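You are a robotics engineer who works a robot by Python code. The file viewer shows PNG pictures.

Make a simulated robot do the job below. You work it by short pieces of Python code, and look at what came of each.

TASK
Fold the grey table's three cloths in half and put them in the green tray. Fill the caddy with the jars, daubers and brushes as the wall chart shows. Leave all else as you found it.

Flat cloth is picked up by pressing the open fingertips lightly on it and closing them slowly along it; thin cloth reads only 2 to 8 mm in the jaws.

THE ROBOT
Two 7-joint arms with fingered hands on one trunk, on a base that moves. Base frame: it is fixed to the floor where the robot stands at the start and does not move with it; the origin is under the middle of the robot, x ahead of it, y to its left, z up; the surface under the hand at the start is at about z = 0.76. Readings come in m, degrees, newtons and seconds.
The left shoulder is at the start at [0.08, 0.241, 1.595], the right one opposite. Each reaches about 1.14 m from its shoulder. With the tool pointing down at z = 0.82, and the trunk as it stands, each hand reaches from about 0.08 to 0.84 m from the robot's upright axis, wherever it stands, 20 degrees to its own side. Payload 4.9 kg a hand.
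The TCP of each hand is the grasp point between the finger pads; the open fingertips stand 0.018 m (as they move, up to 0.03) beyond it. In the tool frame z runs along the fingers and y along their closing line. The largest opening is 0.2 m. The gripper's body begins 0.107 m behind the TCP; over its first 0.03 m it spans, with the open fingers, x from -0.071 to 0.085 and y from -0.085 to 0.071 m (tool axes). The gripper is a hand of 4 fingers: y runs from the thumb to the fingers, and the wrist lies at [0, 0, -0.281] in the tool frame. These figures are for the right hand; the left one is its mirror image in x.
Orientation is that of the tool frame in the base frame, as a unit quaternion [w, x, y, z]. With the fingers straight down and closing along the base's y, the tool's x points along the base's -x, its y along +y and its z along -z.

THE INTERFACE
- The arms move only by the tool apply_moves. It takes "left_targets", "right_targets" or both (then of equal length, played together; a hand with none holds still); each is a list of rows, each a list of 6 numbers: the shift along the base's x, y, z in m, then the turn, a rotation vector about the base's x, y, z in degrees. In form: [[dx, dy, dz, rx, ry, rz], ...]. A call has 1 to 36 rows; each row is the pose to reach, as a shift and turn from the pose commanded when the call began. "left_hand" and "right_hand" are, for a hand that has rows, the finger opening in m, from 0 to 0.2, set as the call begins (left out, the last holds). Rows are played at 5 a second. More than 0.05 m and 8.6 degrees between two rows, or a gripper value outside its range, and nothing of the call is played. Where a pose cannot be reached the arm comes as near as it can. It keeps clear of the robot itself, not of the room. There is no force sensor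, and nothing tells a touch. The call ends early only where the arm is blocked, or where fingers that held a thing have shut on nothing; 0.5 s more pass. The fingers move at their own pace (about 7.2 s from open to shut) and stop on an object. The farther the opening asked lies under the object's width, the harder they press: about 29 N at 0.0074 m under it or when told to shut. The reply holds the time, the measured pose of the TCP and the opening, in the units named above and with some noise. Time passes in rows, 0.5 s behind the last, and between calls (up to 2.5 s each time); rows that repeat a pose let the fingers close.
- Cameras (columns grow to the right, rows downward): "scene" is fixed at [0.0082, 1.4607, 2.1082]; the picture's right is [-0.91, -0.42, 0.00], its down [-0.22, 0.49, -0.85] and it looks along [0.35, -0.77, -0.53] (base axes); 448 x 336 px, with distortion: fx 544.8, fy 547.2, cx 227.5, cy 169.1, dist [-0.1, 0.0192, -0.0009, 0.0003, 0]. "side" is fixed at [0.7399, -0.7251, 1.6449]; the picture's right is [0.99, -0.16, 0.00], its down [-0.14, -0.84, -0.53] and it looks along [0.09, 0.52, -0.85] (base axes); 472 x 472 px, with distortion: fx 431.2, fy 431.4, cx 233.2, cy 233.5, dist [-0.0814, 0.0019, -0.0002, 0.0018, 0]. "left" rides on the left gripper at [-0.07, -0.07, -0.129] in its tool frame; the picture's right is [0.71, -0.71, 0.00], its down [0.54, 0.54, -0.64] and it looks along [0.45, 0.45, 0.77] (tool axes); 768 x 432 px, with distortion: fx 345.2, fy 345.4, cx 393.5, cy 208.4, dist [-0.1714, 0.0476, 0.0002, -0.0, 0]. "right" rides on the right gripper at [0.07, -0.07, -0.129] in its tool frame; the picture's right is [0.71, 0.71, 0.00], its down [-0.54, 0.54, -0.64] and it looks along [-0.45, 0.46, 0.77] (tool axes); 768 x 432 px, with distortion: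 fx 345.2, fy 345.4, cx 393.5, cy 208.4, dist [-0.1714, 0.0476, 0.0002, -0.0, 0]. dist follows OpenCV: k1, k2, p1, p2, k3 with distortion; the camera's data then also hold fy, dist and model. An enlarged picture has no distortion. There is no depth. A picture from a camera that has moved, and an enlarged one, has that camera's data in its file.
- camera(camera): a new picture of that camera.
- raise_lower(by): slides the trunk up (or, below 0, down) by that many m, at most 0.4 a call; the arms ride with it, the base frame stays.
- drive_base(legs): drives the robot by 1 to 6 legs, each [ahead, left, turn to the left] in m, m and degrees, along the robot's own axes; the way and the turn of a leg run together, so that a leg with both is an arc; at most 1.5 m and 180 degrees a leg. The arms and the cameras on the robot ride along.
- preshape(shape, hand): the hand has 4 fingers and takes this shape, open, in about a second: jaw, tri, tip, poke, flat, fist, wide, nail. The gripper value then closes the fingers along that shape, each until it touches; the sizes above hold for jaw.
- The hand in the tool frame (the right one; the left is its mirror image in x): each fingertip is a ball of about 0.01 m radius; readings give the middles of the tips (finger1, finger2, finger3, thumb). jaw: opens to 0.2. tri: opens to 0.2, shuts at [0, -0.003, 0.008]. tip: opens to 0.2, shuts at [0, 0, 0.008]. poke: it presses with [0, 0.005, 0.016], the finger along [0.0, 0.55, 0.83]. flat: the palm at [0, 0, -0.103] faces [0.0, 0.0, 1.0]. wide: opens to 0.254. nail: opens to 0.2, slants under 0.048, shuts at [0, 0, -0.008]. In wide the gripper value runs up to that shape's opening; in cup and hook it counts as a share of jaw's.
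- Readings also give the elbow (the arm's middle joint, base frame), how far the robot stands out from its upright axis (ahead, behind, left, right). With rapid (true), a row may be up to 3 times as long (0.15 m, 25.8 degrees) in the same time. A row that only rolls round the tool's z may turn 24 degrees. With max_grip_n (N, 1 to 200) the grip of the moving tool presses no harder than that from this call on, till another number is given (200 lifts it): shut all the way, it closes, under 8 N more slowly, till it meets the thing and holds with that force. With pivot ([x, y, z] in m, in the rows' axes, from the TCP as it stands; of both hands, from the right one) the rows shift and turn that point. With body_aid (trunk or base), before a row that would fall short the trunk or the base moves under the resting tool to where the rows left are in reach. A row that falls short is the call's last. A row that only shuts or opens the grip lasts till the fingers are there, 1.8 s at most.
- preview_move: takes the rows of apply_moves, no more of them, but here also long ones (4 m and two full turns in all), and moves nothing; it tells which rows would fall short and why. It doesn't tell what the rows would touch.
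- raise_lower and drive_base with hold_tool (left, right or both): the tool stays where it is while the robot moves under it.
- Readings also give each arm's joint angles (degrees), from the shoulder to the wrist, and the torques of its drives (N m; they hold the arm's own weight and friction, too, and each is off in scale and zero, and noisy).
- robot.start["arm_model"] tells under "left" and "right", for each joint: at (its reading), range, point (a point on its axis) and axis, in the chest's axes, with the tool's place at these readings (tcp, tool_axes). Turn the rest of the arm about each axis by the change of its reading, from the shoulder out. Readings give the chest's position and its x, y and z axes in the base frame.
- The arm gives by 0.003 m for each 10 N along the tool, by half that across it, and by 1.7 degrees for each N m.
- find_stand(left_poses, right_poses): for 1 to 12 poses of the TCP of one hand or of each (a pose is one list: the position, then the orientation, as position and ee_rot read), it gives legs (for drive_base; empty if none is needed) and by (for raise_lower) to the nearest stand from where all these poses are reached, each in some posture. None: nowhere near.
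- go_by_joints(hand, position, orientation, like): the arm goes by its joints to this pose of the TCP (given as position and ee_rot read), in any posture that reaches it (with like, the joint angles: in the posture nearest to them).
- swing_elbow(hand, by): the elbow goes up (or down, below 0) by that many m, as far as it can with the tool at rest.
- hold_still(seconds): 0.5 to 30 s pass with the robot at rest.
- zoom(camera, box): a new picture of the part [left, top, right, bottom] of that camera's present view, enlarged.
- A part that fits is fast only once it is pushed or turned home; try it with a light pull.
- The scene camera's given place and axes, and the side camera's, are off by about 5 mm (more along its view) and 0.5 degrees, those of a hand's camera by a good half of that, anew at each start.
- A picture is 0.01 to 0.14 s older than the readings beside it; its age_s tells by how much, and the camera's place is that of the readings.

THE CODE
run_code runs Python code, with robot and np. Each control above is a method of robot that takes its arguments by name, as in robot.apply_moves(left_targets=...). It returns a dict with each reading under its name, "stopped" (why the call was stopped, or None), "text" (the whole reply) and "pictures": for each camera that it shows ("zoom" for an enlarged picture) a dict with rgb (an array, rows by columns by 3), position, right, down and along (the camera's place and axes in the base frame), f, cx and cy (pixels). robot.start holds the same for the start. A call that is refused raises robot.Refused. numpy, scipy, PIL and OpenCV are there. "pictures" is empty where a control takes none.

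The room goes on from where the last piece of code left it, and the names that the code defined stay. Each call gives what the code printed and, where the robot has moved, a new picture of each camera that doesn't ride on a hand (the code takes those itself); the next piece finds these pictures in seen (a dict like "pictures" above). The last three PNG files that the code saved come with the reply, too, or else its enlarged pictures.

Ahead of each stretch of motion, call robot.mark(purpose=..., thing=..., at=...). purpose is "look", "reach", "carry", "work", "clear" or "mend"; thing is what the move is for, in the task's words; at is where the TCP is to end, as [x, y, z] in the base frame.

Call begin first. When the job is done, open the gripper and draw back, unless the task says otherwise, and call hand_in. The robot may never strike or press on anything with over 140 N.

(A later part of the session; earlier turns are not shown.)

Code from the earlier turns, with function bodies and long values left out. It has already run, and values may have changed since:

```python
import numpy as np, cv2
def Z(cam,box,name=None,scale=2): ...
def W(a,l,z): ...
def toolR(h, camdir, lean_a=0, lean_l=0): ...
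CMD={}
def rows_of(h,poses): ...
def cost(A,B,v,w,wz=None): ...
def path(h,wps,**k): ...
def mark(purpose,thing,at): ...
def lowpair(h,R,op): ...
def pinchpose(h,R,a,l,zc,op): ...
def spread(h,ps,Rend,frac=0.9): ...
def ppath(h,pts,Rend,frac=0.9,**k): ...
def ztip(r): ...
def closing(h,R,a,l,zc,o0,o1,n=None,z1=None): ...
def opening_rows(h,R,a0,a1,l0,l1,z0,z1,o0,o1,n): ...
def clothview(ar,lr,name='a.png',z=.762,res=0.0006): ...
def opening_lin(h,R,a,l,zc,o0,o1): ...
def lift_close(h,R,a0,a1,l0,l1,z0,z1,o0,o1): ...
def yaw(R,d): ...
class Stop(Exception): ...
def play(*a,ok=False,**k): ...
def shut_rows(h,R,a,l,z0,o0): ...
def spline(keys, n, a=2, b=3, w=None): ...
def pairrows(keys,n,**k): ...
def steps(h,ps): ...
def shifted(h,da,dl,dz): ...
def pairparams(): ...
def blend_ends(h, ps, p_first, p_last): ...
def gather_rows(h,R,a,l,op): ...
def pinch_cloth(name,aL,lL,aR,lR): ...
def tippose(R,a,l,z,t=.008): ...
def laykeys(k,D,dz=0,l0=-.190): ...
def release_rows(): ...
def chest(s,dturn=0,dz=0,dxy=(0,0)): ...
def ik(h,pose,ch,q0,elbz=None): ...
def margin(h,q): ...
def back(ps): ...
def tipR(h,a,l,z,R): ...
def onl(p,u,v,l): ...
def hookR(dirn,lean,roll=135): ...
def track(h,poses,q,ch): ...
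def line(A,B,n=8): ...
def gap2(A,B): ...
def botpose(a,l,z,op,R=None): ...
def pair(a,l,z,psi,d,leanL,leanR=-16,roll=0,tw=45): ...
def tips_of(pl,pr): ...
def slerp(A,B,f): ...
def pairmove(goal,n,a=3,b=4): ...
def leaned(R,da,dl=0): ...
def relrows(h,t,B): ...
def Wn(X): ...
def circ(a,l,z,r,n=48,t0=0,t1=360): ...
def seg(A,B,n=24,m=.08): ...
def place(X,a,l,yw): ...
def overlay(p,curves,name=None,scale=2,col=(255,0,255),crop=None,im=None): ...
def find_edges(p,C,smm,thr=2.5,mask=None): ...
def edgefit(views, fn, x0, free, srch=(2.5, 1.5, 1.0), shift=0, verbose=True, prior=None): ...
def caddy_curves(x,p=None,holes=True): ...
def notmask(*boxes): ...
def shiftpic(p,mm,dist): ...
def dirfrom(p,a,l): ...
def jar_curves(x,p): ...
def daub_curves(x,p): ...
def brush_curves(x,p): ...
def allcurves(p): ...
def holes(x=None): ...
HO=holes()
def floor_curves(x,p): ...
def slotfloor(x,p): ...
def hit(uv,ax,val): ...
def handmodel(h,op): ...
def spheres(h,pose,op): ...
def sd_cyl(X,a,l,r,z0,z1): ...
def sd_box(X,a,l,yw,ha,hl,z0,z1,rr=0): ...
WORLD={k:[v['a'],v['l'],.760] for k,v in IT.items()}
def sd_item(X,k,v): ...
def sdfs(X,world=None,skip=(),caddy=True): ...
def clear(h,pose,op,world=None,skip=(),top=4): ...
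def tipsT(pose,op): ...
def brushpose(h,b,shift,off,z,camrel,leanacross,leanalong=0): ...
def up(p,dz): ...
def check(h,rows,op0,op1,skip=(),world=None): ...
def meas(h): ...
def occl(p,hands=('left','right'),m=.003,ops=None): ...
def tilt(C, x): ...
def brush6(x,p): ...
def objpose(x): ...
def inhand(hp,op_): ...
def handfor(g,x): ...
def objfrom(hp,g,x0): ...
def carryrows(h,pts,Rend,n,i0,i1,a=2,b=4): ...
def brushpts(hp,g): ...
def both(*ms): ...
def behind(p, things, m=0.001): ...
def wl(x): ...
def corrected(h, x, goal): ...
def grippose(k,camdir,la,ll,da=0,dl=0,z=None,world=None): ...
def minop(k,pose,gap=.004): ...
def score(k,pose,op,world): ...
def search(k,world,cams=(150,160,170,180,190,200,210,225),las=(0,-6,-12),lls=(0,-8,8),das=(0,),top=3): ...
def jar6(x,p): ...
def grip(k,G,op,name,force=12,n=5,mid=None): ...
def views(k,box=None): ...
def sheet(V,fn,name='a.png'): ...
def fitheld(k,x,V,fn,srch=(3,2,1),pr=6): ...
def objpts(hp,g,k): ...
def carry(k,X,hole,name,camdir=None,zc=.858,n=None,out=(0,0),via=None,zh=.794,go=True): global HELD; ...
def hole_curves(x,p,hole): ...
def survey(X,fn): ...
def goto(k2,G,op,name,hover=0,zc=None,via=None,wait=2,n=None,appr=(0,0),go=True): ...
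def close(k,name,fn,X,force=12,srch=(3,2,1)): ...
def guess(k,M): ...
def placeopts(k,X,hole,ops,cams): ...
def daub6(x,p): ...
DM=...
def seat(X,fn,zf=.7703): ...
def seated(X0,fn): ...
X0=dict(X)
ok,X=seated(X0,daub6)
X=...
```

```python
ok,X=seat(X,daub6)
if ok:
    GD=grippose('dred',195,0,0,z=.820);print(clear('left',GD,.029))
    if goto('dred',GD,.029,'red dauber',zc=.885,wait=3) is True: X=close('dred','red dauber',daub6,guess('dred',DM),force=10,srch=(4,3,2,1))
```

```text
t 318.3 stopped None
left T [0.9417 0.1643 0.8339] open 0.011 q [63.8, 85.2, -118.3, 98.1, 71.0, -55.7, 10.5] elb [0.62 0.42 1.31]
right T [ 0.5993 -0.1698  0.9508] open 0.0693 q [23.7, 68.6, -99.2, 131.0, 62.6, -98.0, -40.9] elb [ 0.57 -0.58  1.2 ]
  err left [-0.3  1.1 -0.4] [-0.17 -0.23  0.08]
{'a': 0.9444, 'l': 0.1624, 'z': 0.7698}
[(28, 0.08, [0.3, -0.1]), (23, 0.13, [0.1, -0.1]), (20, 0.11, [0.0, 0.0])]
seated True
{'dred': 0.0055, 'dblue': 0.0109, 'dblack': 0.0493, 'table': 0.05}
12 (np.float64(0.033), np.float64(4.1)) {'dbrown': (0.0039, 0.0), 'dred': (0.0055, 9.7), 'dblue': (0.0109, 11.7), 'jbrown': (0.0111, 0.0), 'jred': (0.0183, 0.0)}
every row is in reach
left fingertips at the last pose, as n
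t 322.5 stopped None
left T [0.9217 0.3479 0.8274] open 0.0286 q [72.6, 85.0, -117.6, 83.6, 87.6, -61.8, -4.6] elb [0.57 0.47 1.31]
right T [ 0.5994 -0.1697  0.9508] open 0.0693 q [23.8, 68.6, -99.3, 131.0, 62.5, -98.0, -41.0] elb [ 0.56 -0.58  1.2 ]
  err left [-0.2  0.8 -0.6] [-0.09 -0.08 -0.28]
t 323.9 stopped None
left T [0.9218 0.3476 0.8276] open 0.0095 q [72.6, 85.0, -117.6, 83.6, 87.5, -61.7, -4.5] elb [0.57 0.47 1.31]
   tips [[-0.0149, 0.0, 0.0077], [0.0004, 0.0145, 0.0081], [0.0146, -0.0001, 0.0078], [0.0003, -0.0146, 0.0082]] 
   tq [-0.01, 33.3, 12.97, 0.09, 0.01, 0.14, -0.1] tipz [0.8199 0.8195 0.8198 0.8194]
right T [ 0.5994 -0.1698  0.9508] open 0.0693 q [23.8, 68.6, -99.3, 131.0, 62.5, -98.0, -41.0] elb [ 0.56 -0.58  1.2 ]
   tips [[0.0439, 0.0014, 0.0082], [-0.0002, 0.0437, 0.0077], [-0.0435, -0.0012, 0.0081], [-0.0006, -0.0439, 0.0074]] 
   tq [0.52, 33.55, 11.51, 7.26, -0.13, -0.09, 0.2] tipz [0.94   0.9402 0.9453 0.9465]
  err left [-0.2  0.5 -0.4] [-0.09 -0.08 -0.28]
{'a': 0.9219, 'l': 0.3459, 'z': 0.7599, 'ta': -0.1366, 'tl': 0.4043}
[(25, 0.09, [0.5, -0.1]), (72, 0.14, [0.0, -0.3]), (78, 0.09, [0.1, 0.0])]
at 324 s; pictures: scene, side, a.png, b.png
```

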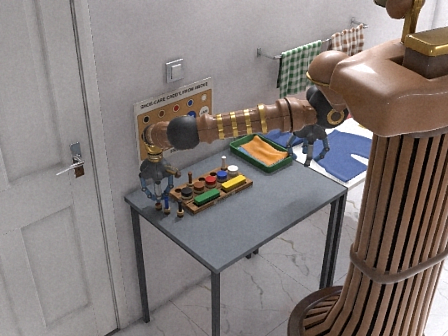

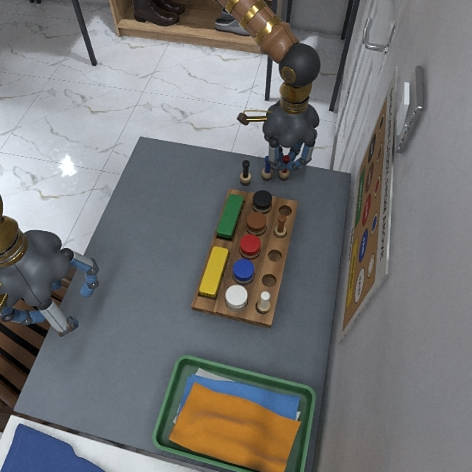

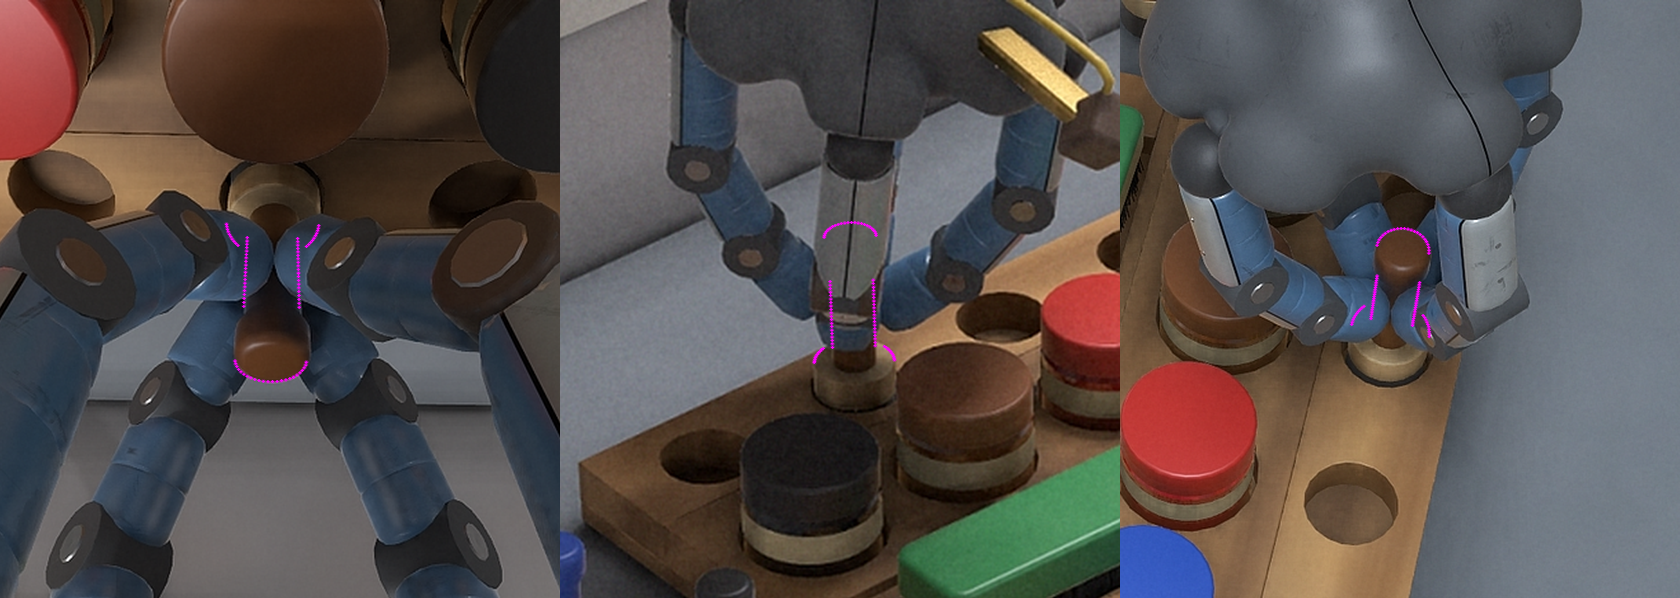

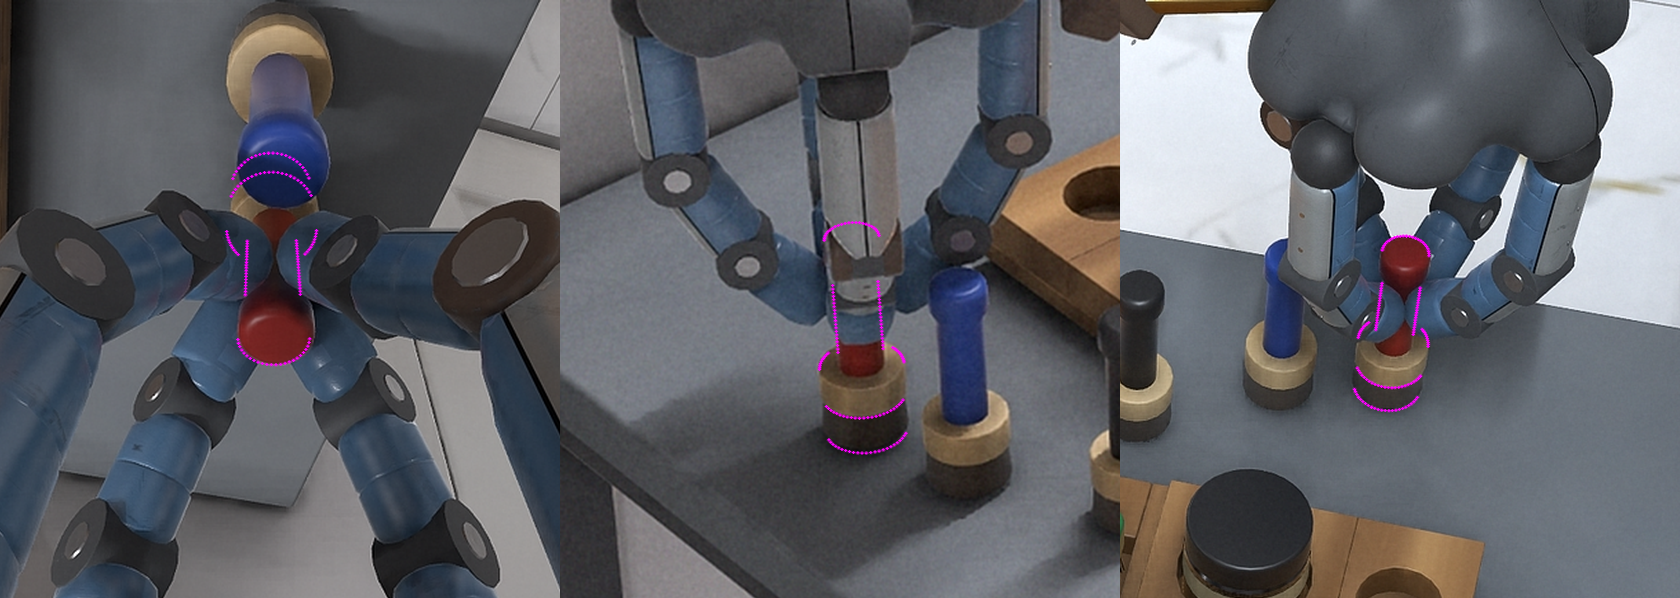

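```python
r=carry('dred',X,'D3','red dauber',camdir=180,zc=.874,out=(.008,0),go=False)
g=HELD[1];fine=[q for A,B in zip(r,r[1:]) for q in line(A,B,4)]
m=min(min(float(v.min()) for k_,v in sdfs(objpts(p,g,'dred'),skip=('dred',)).items() if k_ not in('table','caddy')) for p in fine);print(m)
if m>.012:
    mark('carry','red dauber',r[-1][0]-[0,0,.024]);play(r,None);X=survey(X,daub6)
```

```text
17 (np.float64(0.032), np.float64(1.4)) hand {'dblue': (0.011, 0), 'jred': (0.0329, 16), 'dbrown': (0.0331, 16), 'jbrown': (0.0489, 16)} 
place {'jred': 0.0139, 'dbrown': 0.0218, 'jblue': 0.0257, 'jbrown': 0.0294}
thing {'caddy': 0.008, 'table': 0.0094, 'dblue': 0.0171, 'jred': 0.0218, 'dbrown': 0.0276}
every row is in reach
left fingertips at the last pose, as n
0.017131155251310065
t 327.8 stopped None
left T [0.9429 0.0991 0.8609] open 0.0095 q [53.8, 87.6, -115.5, 91.8, 86.2, -64.7, 7.0] elb [0.68 0.37 1.32]
right T [ 0.5994 -0.1697  0.9508] open 0.0693 q [23.6, 68.7, -98.7, 131.2, 63.0, -98.5, -40.7] elb [ 0.57 -0.58  1.19]
  err left [-0.4  0.2 -0.9] [-0.07  0.06 -0.32]
{'a': 0.9428, 'l': 0.0986, 'z': 0.7932, 'ta': 0.3239, 'tl': -0.3338}
[(71, 0.11, [0.2, -0.4]), (74, 0.12, [0.1, -0.7]), (71, 0.15, [0.2, 0.1])]
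expected {'a': np.float64(0.9425), 'l': np.float64(0.0979), 'z': np.float64(0.7931), 'ta': np.float64(0.0563), 'tl': np.float64(0.069)} hole [0.943  0.0977]
{'a': 0.8843, 'l': 0.0991}
[(142, 0.32, [-0.0, -0.0])]
{'a': 0.8851, 'l': 0.0989}
[(170, 0.1, [-0.0, 0.0])]
{'a': 0.8854, 'l': 0.0984}
[(140, 0.15, [0.0, 0.0])]
at 328 s; pictures: scene, side, a.png
```

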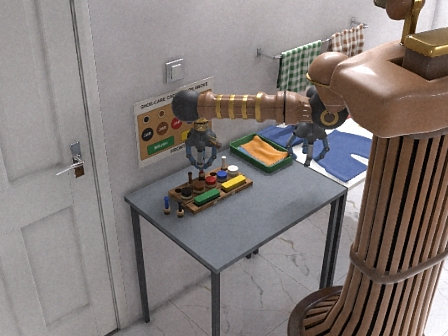

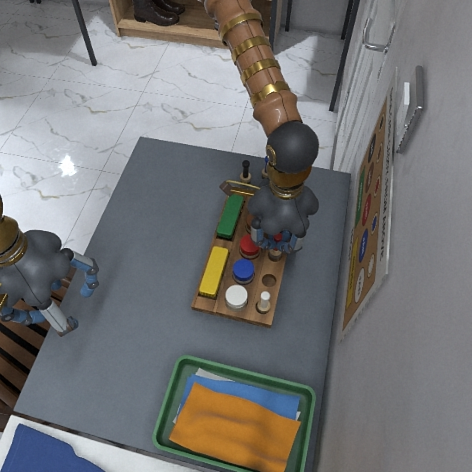

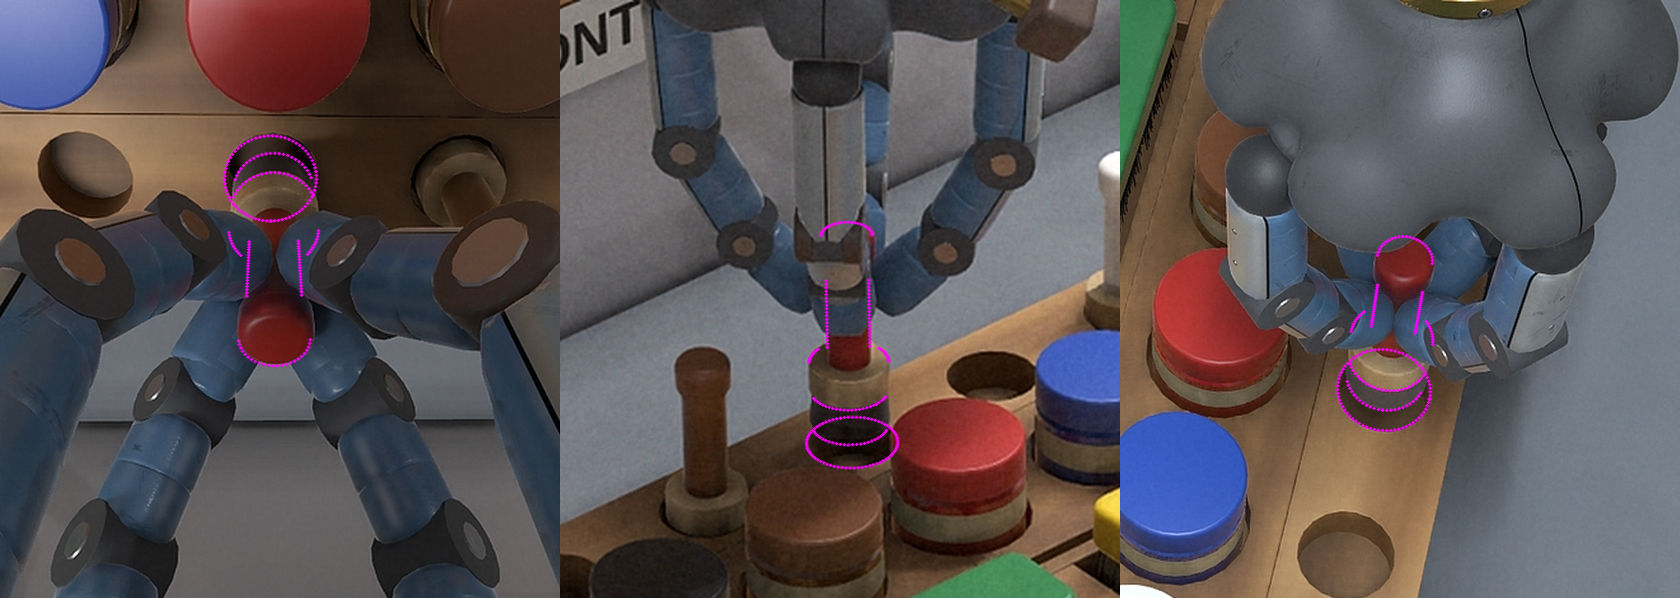

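```python
ok,X=seat(X,daub6,zf=.770)
if ok:
    GD=grippose('dblue',204,0,0,z=.820);print(clear('left',GD,.029))
    if goto('dblue',GD,.029,'blue dauber',zc=.888,wait=3) is True: X=close('dblue','blue dauber',daub6,guess('dblue',DM),force=10,srch=(4,3,2,1))
```

```text
t 329.2 stopped None
left T [0.9429 0.099  0.8384] open 0.0099 q [53.6, 85.5, -116.2, 90.4, 84.5, -63.5, 7.2] elb [0.68 0.36 1.31]
right T [ 0.5993 -0.1698  0.9508] open 0.0693 q [23.6, 68.7, -98.7, 131.2, 63.0, -98.5, -40.7] elb [ 0.57 -0.58  1.19]
  err left [-0.3  0.7 -0.1] [-0.22  0.03  0.26]
{'a': 0.9432, 'l': 0.0981, 'z': 0.7701}
[(24, 0.07, [0.1, -0.1]), (32, 0.09, [-0.1, -1.0]), (22, 0.18, [-0.1, 0.2])]
seated True
{'dblue': 0.0055, 'dblack': 0.016, 'jblack': 0.041, 'table': 0.05}
14 (np.float64(0.033), np.float64(3.7)) {'dred': (0.0049, 0.0), 'dblue': (0.0055, 11.7), 'jred': (0.0148, 0.0), 'dblack': (0.016, 13.7), 'dbrown': (0.0226, 0.0)}
every row is in reach
left fingertips at the last pose, as n
t 333.9 stopped None
left T [0.8795 0.3362 0.8279] open 0.0295 q [76.3, 87.1, -119.8, 92.4, 85.4, -60.0, 9.9] elb [0.55 0.48 1.32]
right T [ 0.5994 -0.1697  0.9508] open 0.0693 q [23.8, 68.5, -98.8, 131.1, 62.8, -98.4, -41.0] elb [ 0.56 -0.58  1.19]
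  err left [-0.3  0.3 -0.1] [-0.24 -0.09 -0.1 ]
t 335.5 stopped None
left T [0.8792 0.3366 0.8275] open 0.011 q [76.3, 87.1, -119.8, 92.4, 85.3, -60.0, 9.8] elb [0.55 0.48 1.32]
   tips [[-0.0147, -0.0002, 0.0085], [-0.0002, 0.0149, 0.0084], [0.0147, 0.0009, 0.0085], [0.0, -0.0144, 0.0081]] 
   tq [-0.06, 31.62, 12.94, -0.04, 0.04, 0.17, -0.13] tipz [0.819  0.8191 0.819  0.8194]
right T [ 0.5993 -0.1698  0.9508] open 0.0693 q [23.8, 68.5, -98.8, 131.1, 62.8, -98.4, -41.0] elb [ 0.56 -0.58  1.19]
   tips [[0.0439, 0.0014, 0.0082], [-0.0002, 0.0437, 0.0077], [-0.0435, -0.0012, 0.0081], [-0.0006, -0.0439, 0.0074]] 
   tq [0.18, 33.7, 12.35, 6.31, -0.1, -0.07, 0.08] tipz [0.94   0.9402 0.9453 0.9465]
  err left [-0.6  0.7 -0.5] [-0.24 -0.09 -0.1 ]
{'a': 0.8793, 'l': 0.3342, 'z': 0.7602, 'ta': 1.0126, 'tl': 0.3526}
[(72, 0.14, [1.3, -0.3]), (77, 0.15, [-0.0, -0.3]), (81, 0.18, [0.1, 0.1])]
at 336 s; pictures: scene, side, a.png, b.png
```

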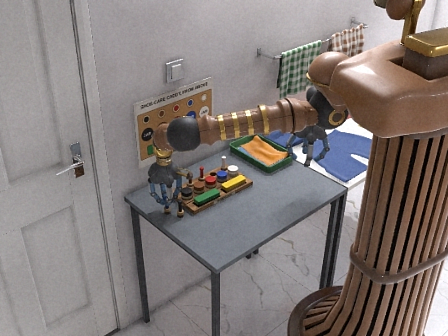

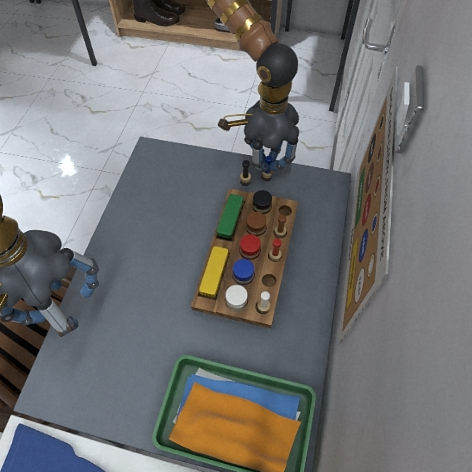

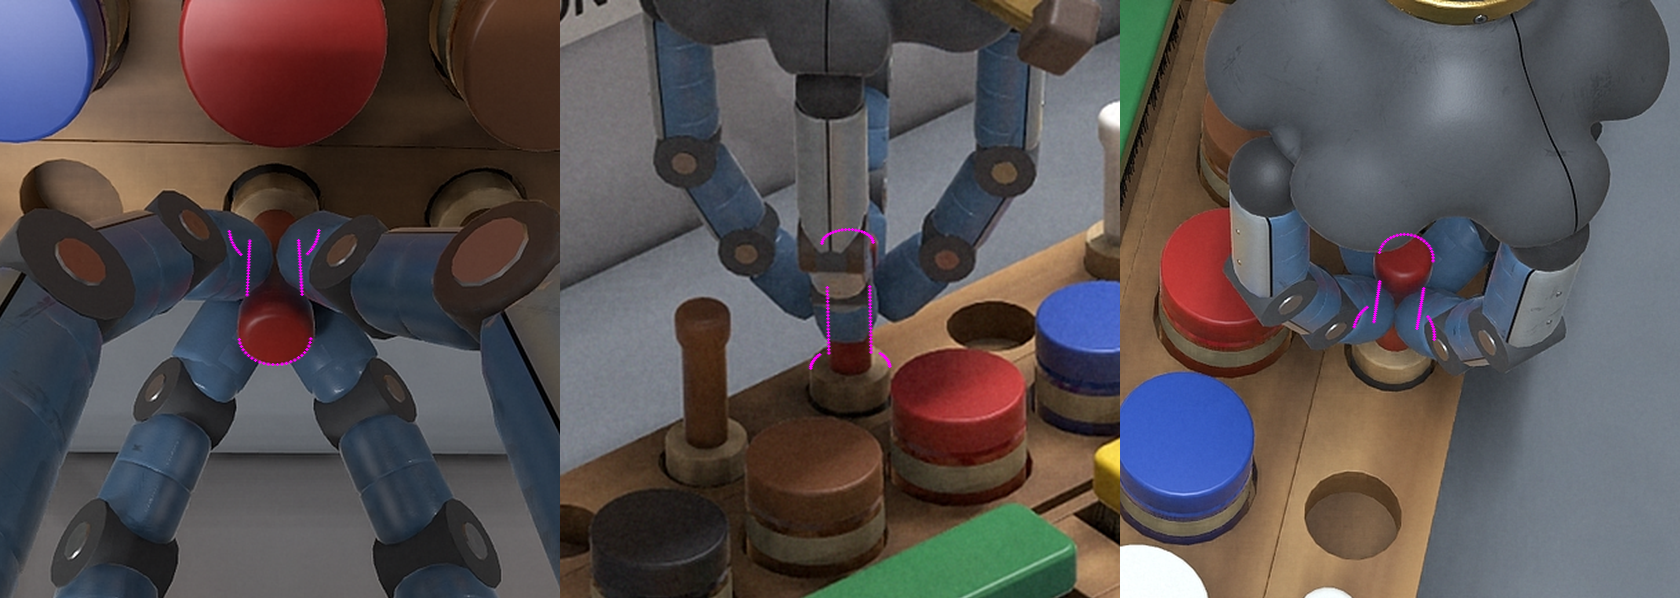

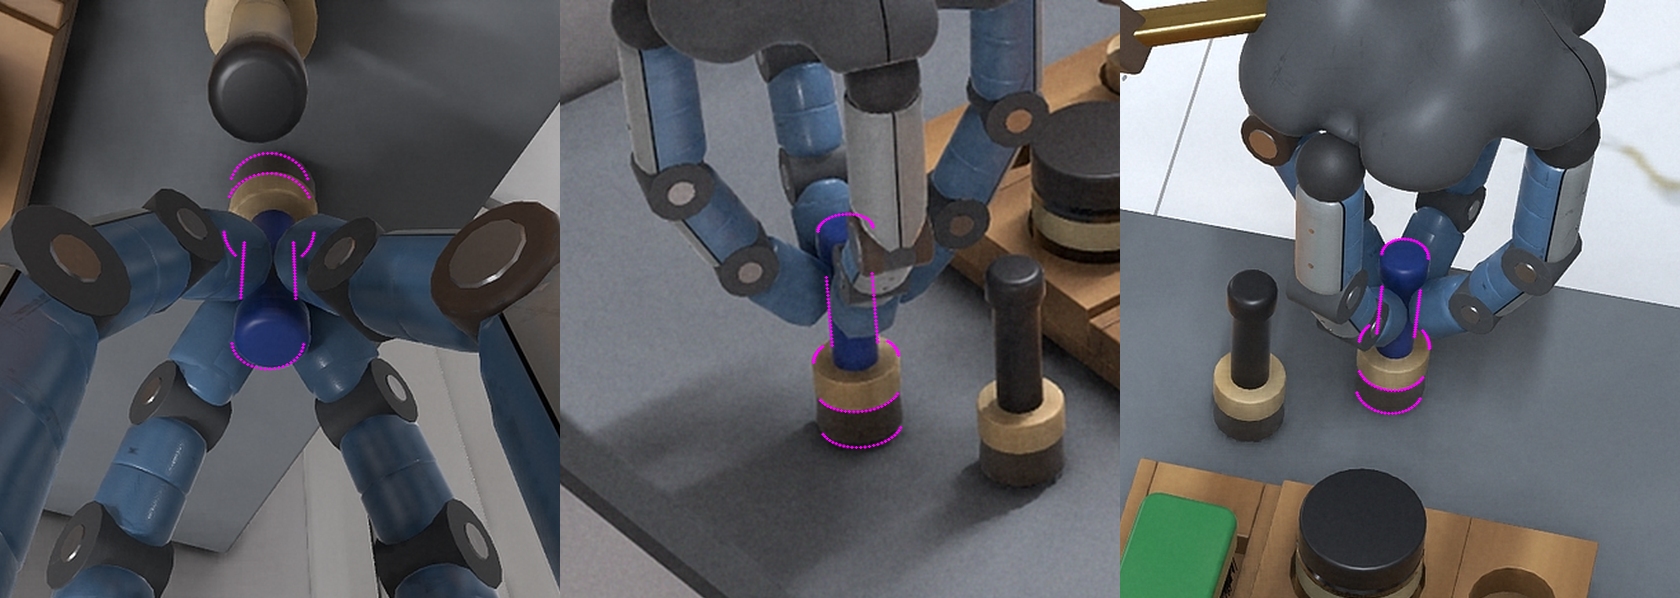

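```python
def safecarry(k,X,hole,name,**kw):
    r=carry(k,X,hole,name,go=False,**kw);g=HELD[1];fine=[q for A,B in zip(r,r[1:]) for q in line(A,B,4)]
    m=min(min(float(v.min()) for k_,v in sdfs(objpts(p,g,k),skip=(k,)).items() if k_ not in('table','caddy')) for p in fine);print(m)
    assert m>.012
    mark('carry',name,r[-1][0]-[0,0,.024]);play(r,None);return survey(X,daub6)
X=safecarry('dblue',X,'D4','blue dauber',camdir=180,zc=.874,out=(.006,0))
```

```text
19 (np.float64(0.031), np.float64(1.9)) hand {'dblack': (0.0189, 0), 'dred': (0.0314, 18), 'jblue': (0.0317, 18), 'dwhite': (0.0349, 18)} 
place {'jblue': 0.0125, 'dred': 0.0201, 'dwhite': 0.0245, 'jwhite': 0.0249}
thing {'caddy': 0.008, 'table': 0.0095, 'jblue': 0.0215, 'dred': 0.0272, 'dblack': 0.0308}
every row is in reach
left fingertips at the last pose, as n
0.021450510665476714
t 339.8 stopped None
left T [0.941  0.0365 0.8612] open 0.011 q [48.8, 87.5, -115.3, 92.6, 84.9, -63.8, 13.6] elb [0.7  0.33 1.32]
right T [ 0.5993 -0.1697  0.9508] open 0.0693 q [23.5, 68.6, -98.6, 131.2, 62.9, -98.6, -40.8] elb [ 0.57 -0.58  1.19]
  err left [-0.5  0.4 -0.1] [-0.13 -0.1   0.02]
{'a': 0.942, 'l': 0.0337, 'z': 0.7941, 'ta': -0.0188, 'tl': 0.9261}
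[(71, 0.11, [0.3, -0.3]), (67, 0.15, [0.0, -0.3]), (61, 0.14, [0.1, 0.1])]
expected {'a': np.float64(0.9416), 'l': np.float64(0.034), 'z': np.float64(0.7939), 'ta': np.float64(-0.0977), 'tl': np.float64(0.1271)} hole [0.942  0.0338]
{'a': 0.8847, 'l': 0.0988}
[(109, 0.26, [-0.0, -0.0])]
{'a': 0.885, 'l': 0.099}
[(119, 0.12, [0.0, -0.0])]
{'a': 0.8854, 'l': 0.0983}
[(118, 0.2, [0.0, 0.0])]
at 340 s; pictures: scene, side, a.png
```

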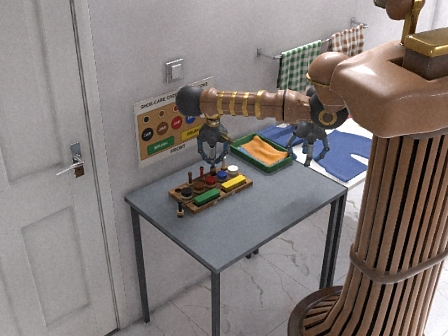

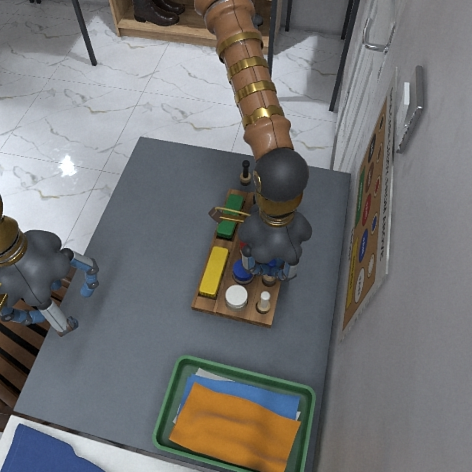

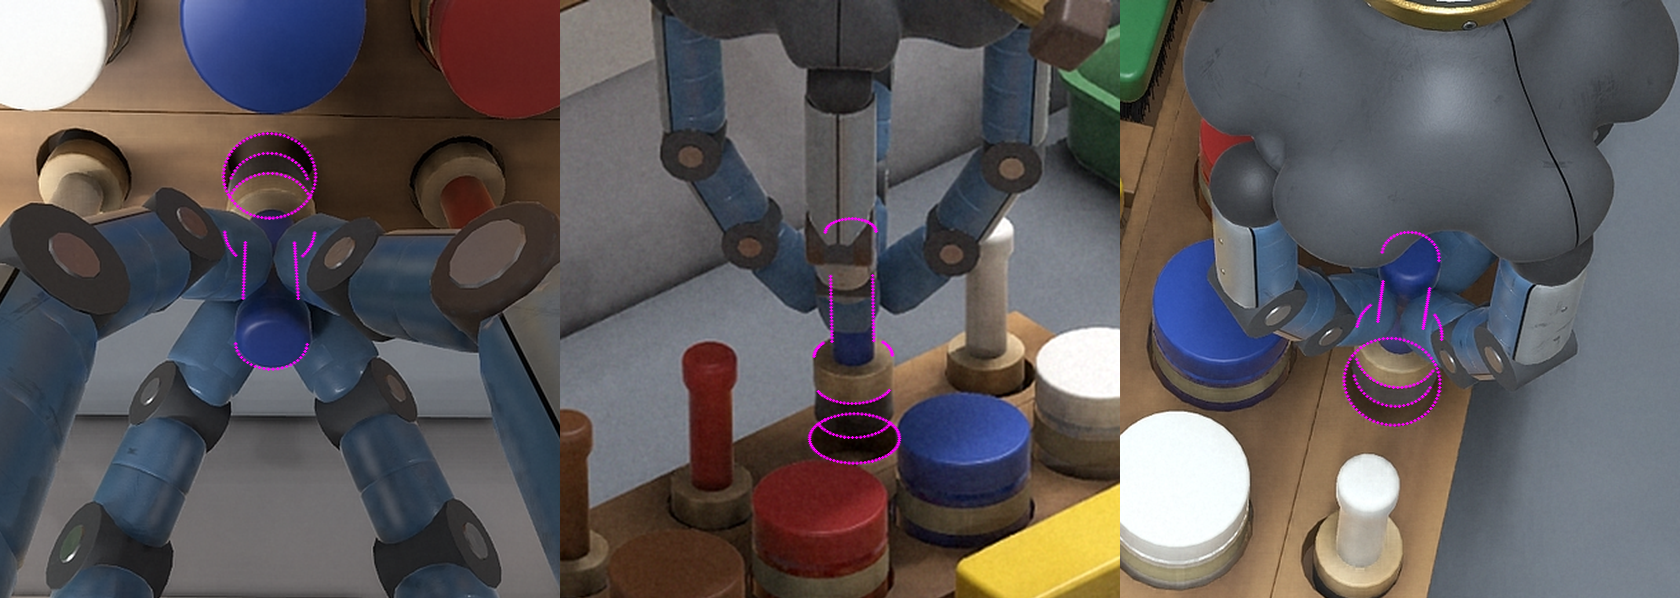

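```python
ok,X=seat(X,daub6,zf=.770)
if ok:
    GD=grippose('dblack',180,0,0,z=.820);print(clear('left',GD,.029))
    if goto('dblack',GD,.029,'black dauber',zc=.888,wait=3) is True: X=close('dblack','black dauber',daub6,guess('dblack',DM),force=10,srch=(4,3,2,1))
```

```text
t 341.3 stopped None
left T [0.9411 0.0356 0.8373] open 0.0097 q [47.8, 85.5, -116.3, 90.7, 83.2, -63.4, 13.7] elb [0.7  0.33 1.31]
right T [ 0.5993 -0.1698  0.9508] open 0.0693 q [23.5, 68.6, -98.6, 131.2, 62.9, -98.6, -40.8] elb [ 0.57 -0.58  1.19]
  err left [-0.4  0.1  0.1] [-0.11 -0.08  0.02]
{'a': 0.9416, 'l': 0.0339, 'z': 0.7708}
[(24, 0.1, [0.0, -0.8]), (29, 0.14, [-0.1, -0.2]), (7, 0.21, [-0.0, 0.0])]
seated True
{'dblack': 0.0055, 'jblack': 0.0283, 'caddy': 0.035, 'bgreen': 0.0465}
15 (np.float64(0.034), np.float64(0.1)) {'dblue': (0.0041, 0.0), 'dblack': (0.0055, 12.7), 'jblue': (0.0134, 0.0), 'dred': (0.0211, 0.0), 'dwhite': (0.024, 0.0)}
every row is in reach
left fingertips at the last pose, as n
t 346.1 stopped None
left T [0.828  0.3087 0.8277] open 0.029 q [78.6, 89.6, -123.2, 102.5, 81.3, -57.6, -5.6] elb [0.53 0.49 1.34]
right T [ 0.5993 -0.1697  0.9508] open 0.0693 q [23.8, 68.3, -98.8, 131.1, 62.7, -98.5, -41.1] elb [ 0.56 -0.58  1.19]
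  err left [-0.3  0.5 -0.3] [ 0.   0.  -0.1]
t 348.0 stopped None
left T [0.8283 0.3086 0.8279] open 0.0088 q [78.6, 89.7, -123.2, 102.6, 81.2, -57.6, -5.5] elb [0.53 0.49 1.34]
   tips [[-0.014, 0.0002, 0.0081], [-0.0002, 0.0159, 0.0087], [0.0133, -0.0005, 0.0079], [0.0002, -0.0129, 0.0071]] 
   tq [-0.15, 29.52, 12.42, 0.75, 0.03, 0.17, -0.1] tipz [0.8198 0.8192 0.82   0.8208]
right T [ 0.5994 -0.1698  0.9508] open 0.0693 q [23.8, 68.3, -98.8, 131.1, 62.7, -98.5, -41.1] elb [ 0.56 -0.58  1.19]
   tips [[0.0439, 0.0014, 0.0082], [-0.0002, 0.0437, 0.0077], [-0.0435, -0.0012, 0.0081], [-0.0006, -0.0439, 0.0074]] 
   tq [0.22, 33.65, 11.92, 6.28, -0.13, -0.14, 0.21] tipz [0.94   0.9402 0.9453 0.9465]
  err left [-0.   0.4 -0.1] [0.   0.   0.01]
{'a': 0.8281, 'l': 0.3067, 'z': 0.76, 'ta': 1.1974, 'tl': -0.9261}
[(71, 0.07, [0.6, -0.4]), (69, 0.08, [0.1, -0.5]), (79, 0.15, [0.2, 0.1])]
at 348 s; pictures: scene, side, a.png, b.png
```

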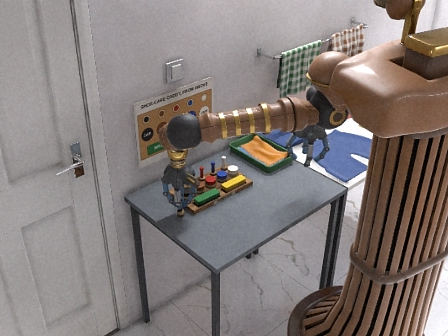

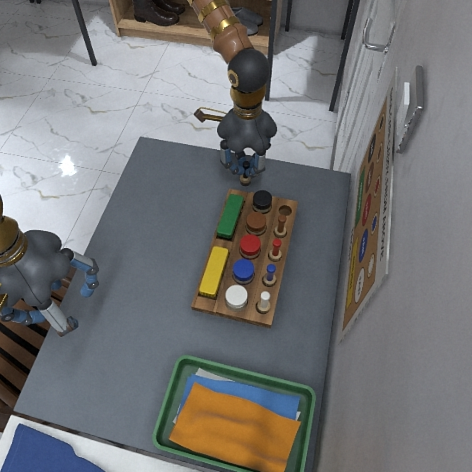

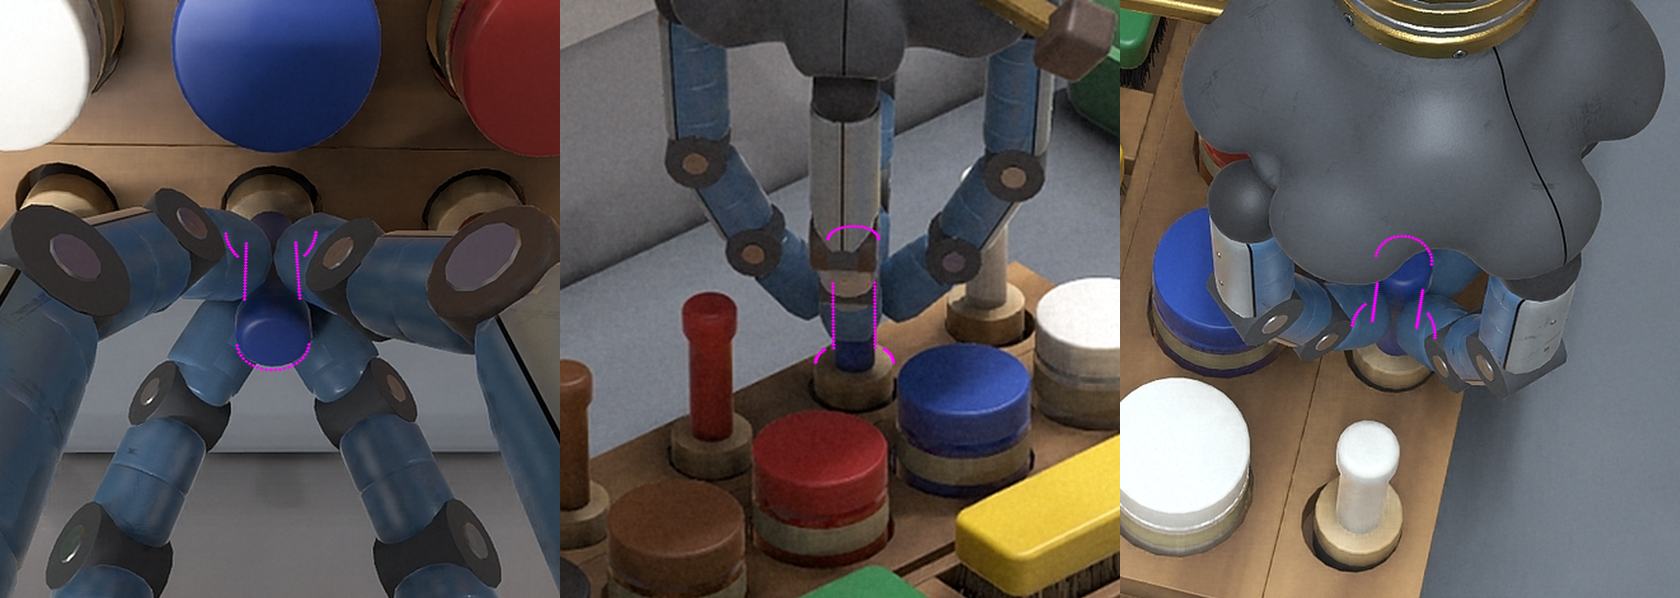

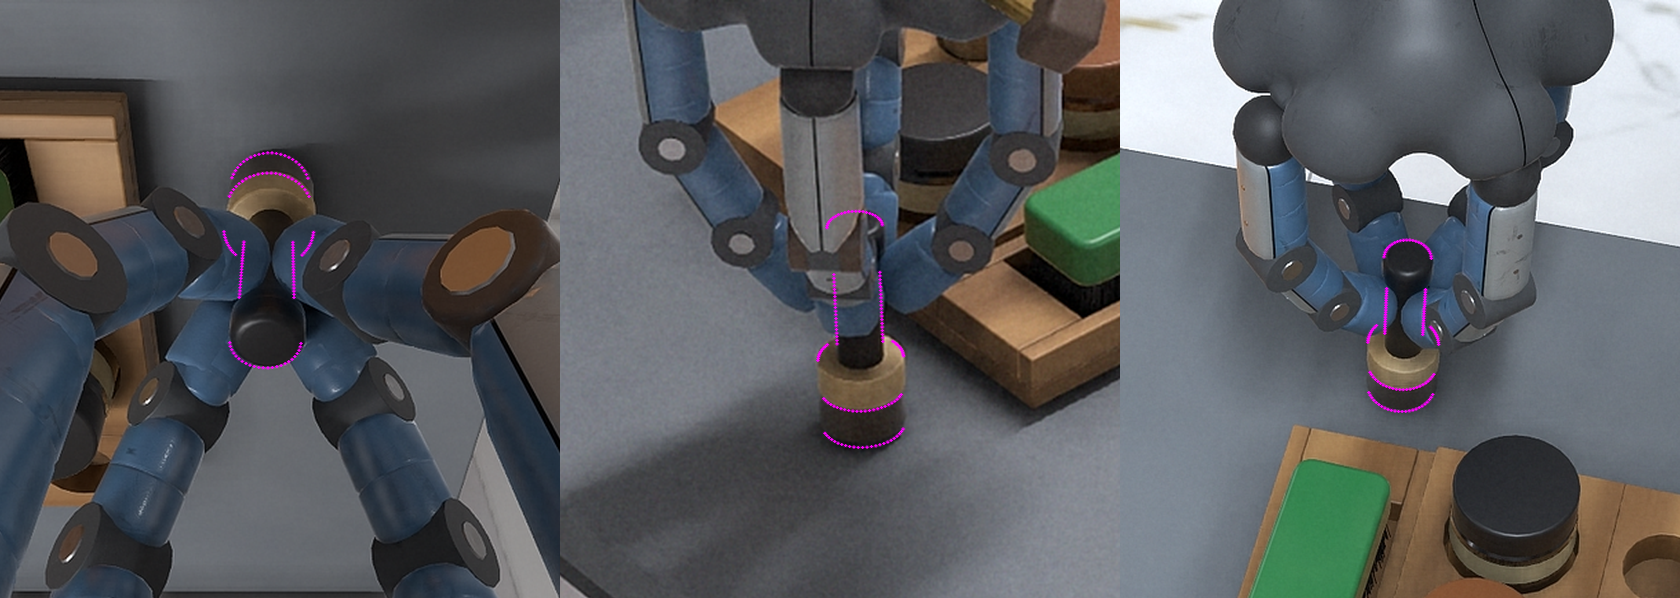

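```python
X=safecarry('dblack',X,'D1','black dauber',camdir=180,zc=.842,out=(.004,0),n=12)
```

```text
12 (np.float64(0.03), np.float64(0.3)) hand {'jblack': (0.0321, 11), 'dbrown': (0.0365, 11), 'caddy': (0.0445, 0), 'jbrown': (0.0507, 11)} 
place {'jblack': 0.0124, 'dbrown': 0.0252, 'jbrown': 0.0263, 'caddy': 0.0332}
thing {'caddy': 0.008, 'table': 0.0084, 'jblack': 0.0172, 'dbrown': 0.0367, 'jbrown': 0.0495}
every row is in reach
left fingertips at the last pose, as n
0.01721486975372044
t 350.9 stopped None
left T [0.9434 0.2289 0.8613] open 0.0099 q [64.8, 89.0, -116.7, 90.1, 88.6, -61.7, -6.2] elb [0.62 0.43 1.33]
right T [ 0.5993 -0.1699  0.9507] open 0.0693 q [23.7, 68.6, -98.4, 131.3, 63.1, -98.8, -40.8] elb [ 0.57 -0.58  1.19]
  err left [-0.2  0.5 -0.5] [0.07 0.21 0.02]
{'a': 0.944, 'l': 0.227, 'z': 0.7935, 'ta': 0.6177, 'tl': -0.915}
[(71, 0.12, [0.4, -0.3]), (70, 0.11, [0.1, -0.6]), (73, 0.16, [0.1, 0.1])]
expected {'a': np.float64(0.9445), 'l': np.float64(0.2261), 'z': np.float64(0.7934), 'ta': np.float64(0.2079), 'tl': np.float64(-0.0738)} hole [0.9449 0.2255]
{'a': 0.8844, 'l': 0.0995}
[(93, 0.18, [0.0, -0.0])]
{'a': 0.8849, 'l': 0.0993}
[(125, 0.11, [-0.0, 0.0])]
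{'a': 0.8852, 'l': 0.0984}
[(100, 0.11, [0.0, -0.0])]
at 351 s; pictures: scene, side, a.png
```

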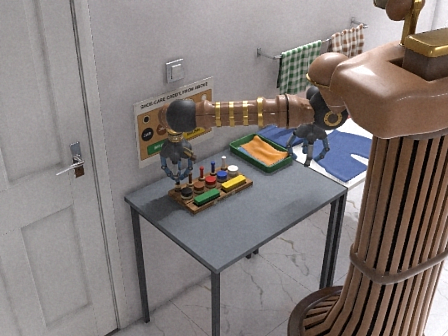

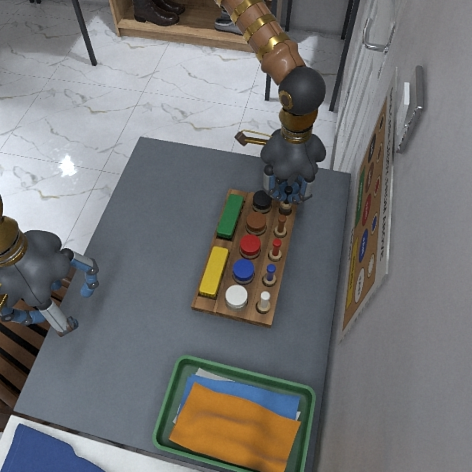

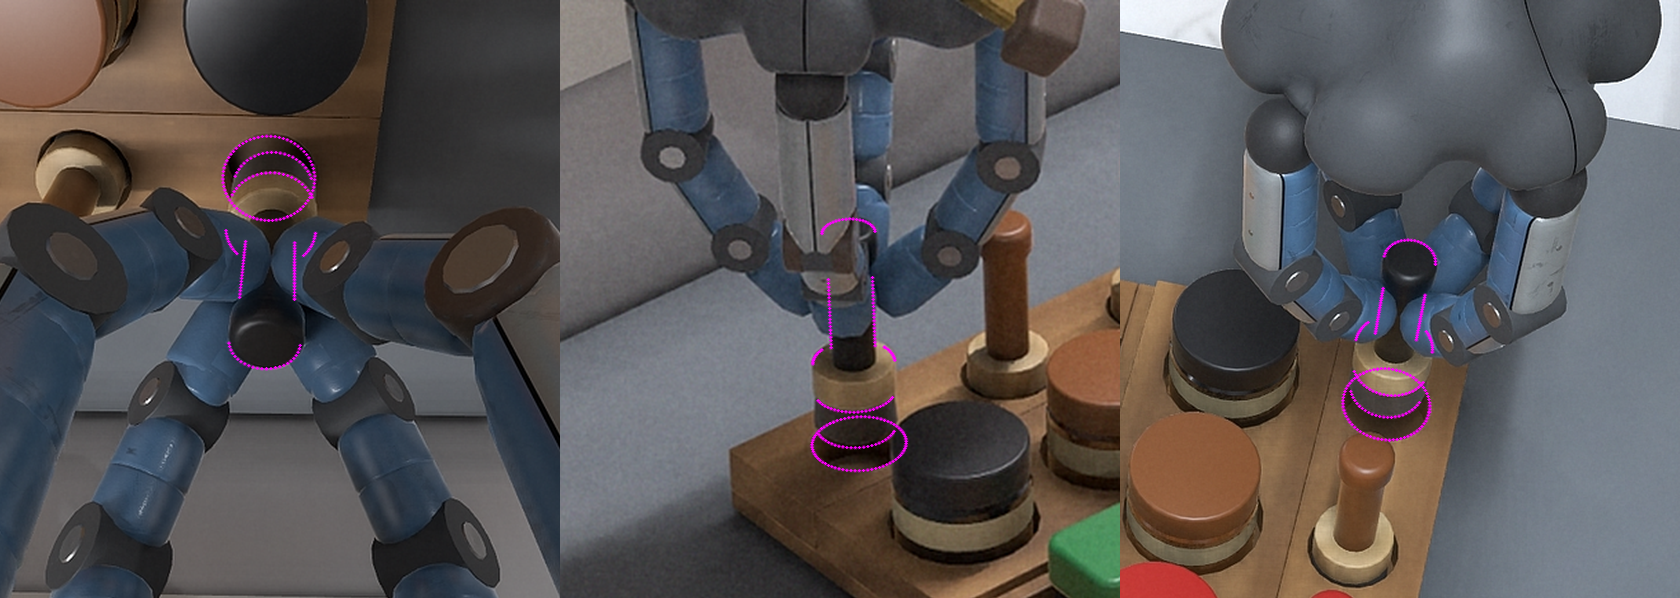

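```python
ok,X=seat(X,daub6,zf=.770)
if ok:
    rest=(W(.72,.24,.97),toolR('left',180,-8,0))
    rows=[CMD['left']]*3+carryrows('left',[(CMD['left'][0]+[0,0,.075],.035),(rest[0],0)],rest[1],13,3,12,a=3,b=4)
    print(check('left',rows[3:],.028,.045),steps('left',rows))
    r=robot.preview_move(left_targets=rows_of('left',rows));print(r['text'][:40])
    if r['text'].startswith('every row'):
        mark('clear','black dauber',rest[0]);play(rows,None,lh=.045)
        zf1=Z('side',[180,165,330,335],'b.png',2);zf2=Z('scene',[160,125,300,225],'c.png',2)
```

```text
t 352.2 stopped None
left T [0.9442 0.2279 0.8379] open 0.0099 q [64.3, 87.3, -118.1, 88.7, 87.7, -59.6, -6.6] elb [0.62 0.43 1.32]
right T [ 0.5993 -0.1698  0.9509] open 0.0693 q [23.6, 68.6, -98.4, 131.3, 63.1, -98.8, -40.8] elb [ 0.57 -0.58  1.19]
  err left [ 0.   0.3 -0.4] [0.11 0.1  0.04]
{'a': 0.9455, 'l': 0.2251, 'z': 0.7701}
[(25, 0.08, [0.5, -0.1]), (38, 0.06, [0.0, -0.5]), (29, 0.14, [0.0, 0.1])]
seated True
{'dblack': (0.0061, 0), 'jblack': (0.0151, 0), 'dbrown': (0.026, 0), 'jbrown': (0.0288, 0)} (np.float64(0.031), np.float64(1.0))
every row is in reach
left fingertips at
t 356.8 stopped None
left T [0.7201 0.2408 0.9703] open 0.0452 q [90.3, 103.8, -115.9, 135.7, 73.1, -58.0, 16.3] elb [0.45 0.52 1.45]
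right T [ 0.5997 -0.1699  0.9506] open 0.0693 q [24.0, 68.4, -98.6, 131.2, 62.7, -98.3, -41.2] elb [ 0.56 -0.58  1.19]
  err left [0.1 0.8 0.3] [-0.12  0.17  0.07]
at 357 s; pictures: scene, side, a.png, b.png, c.png
```

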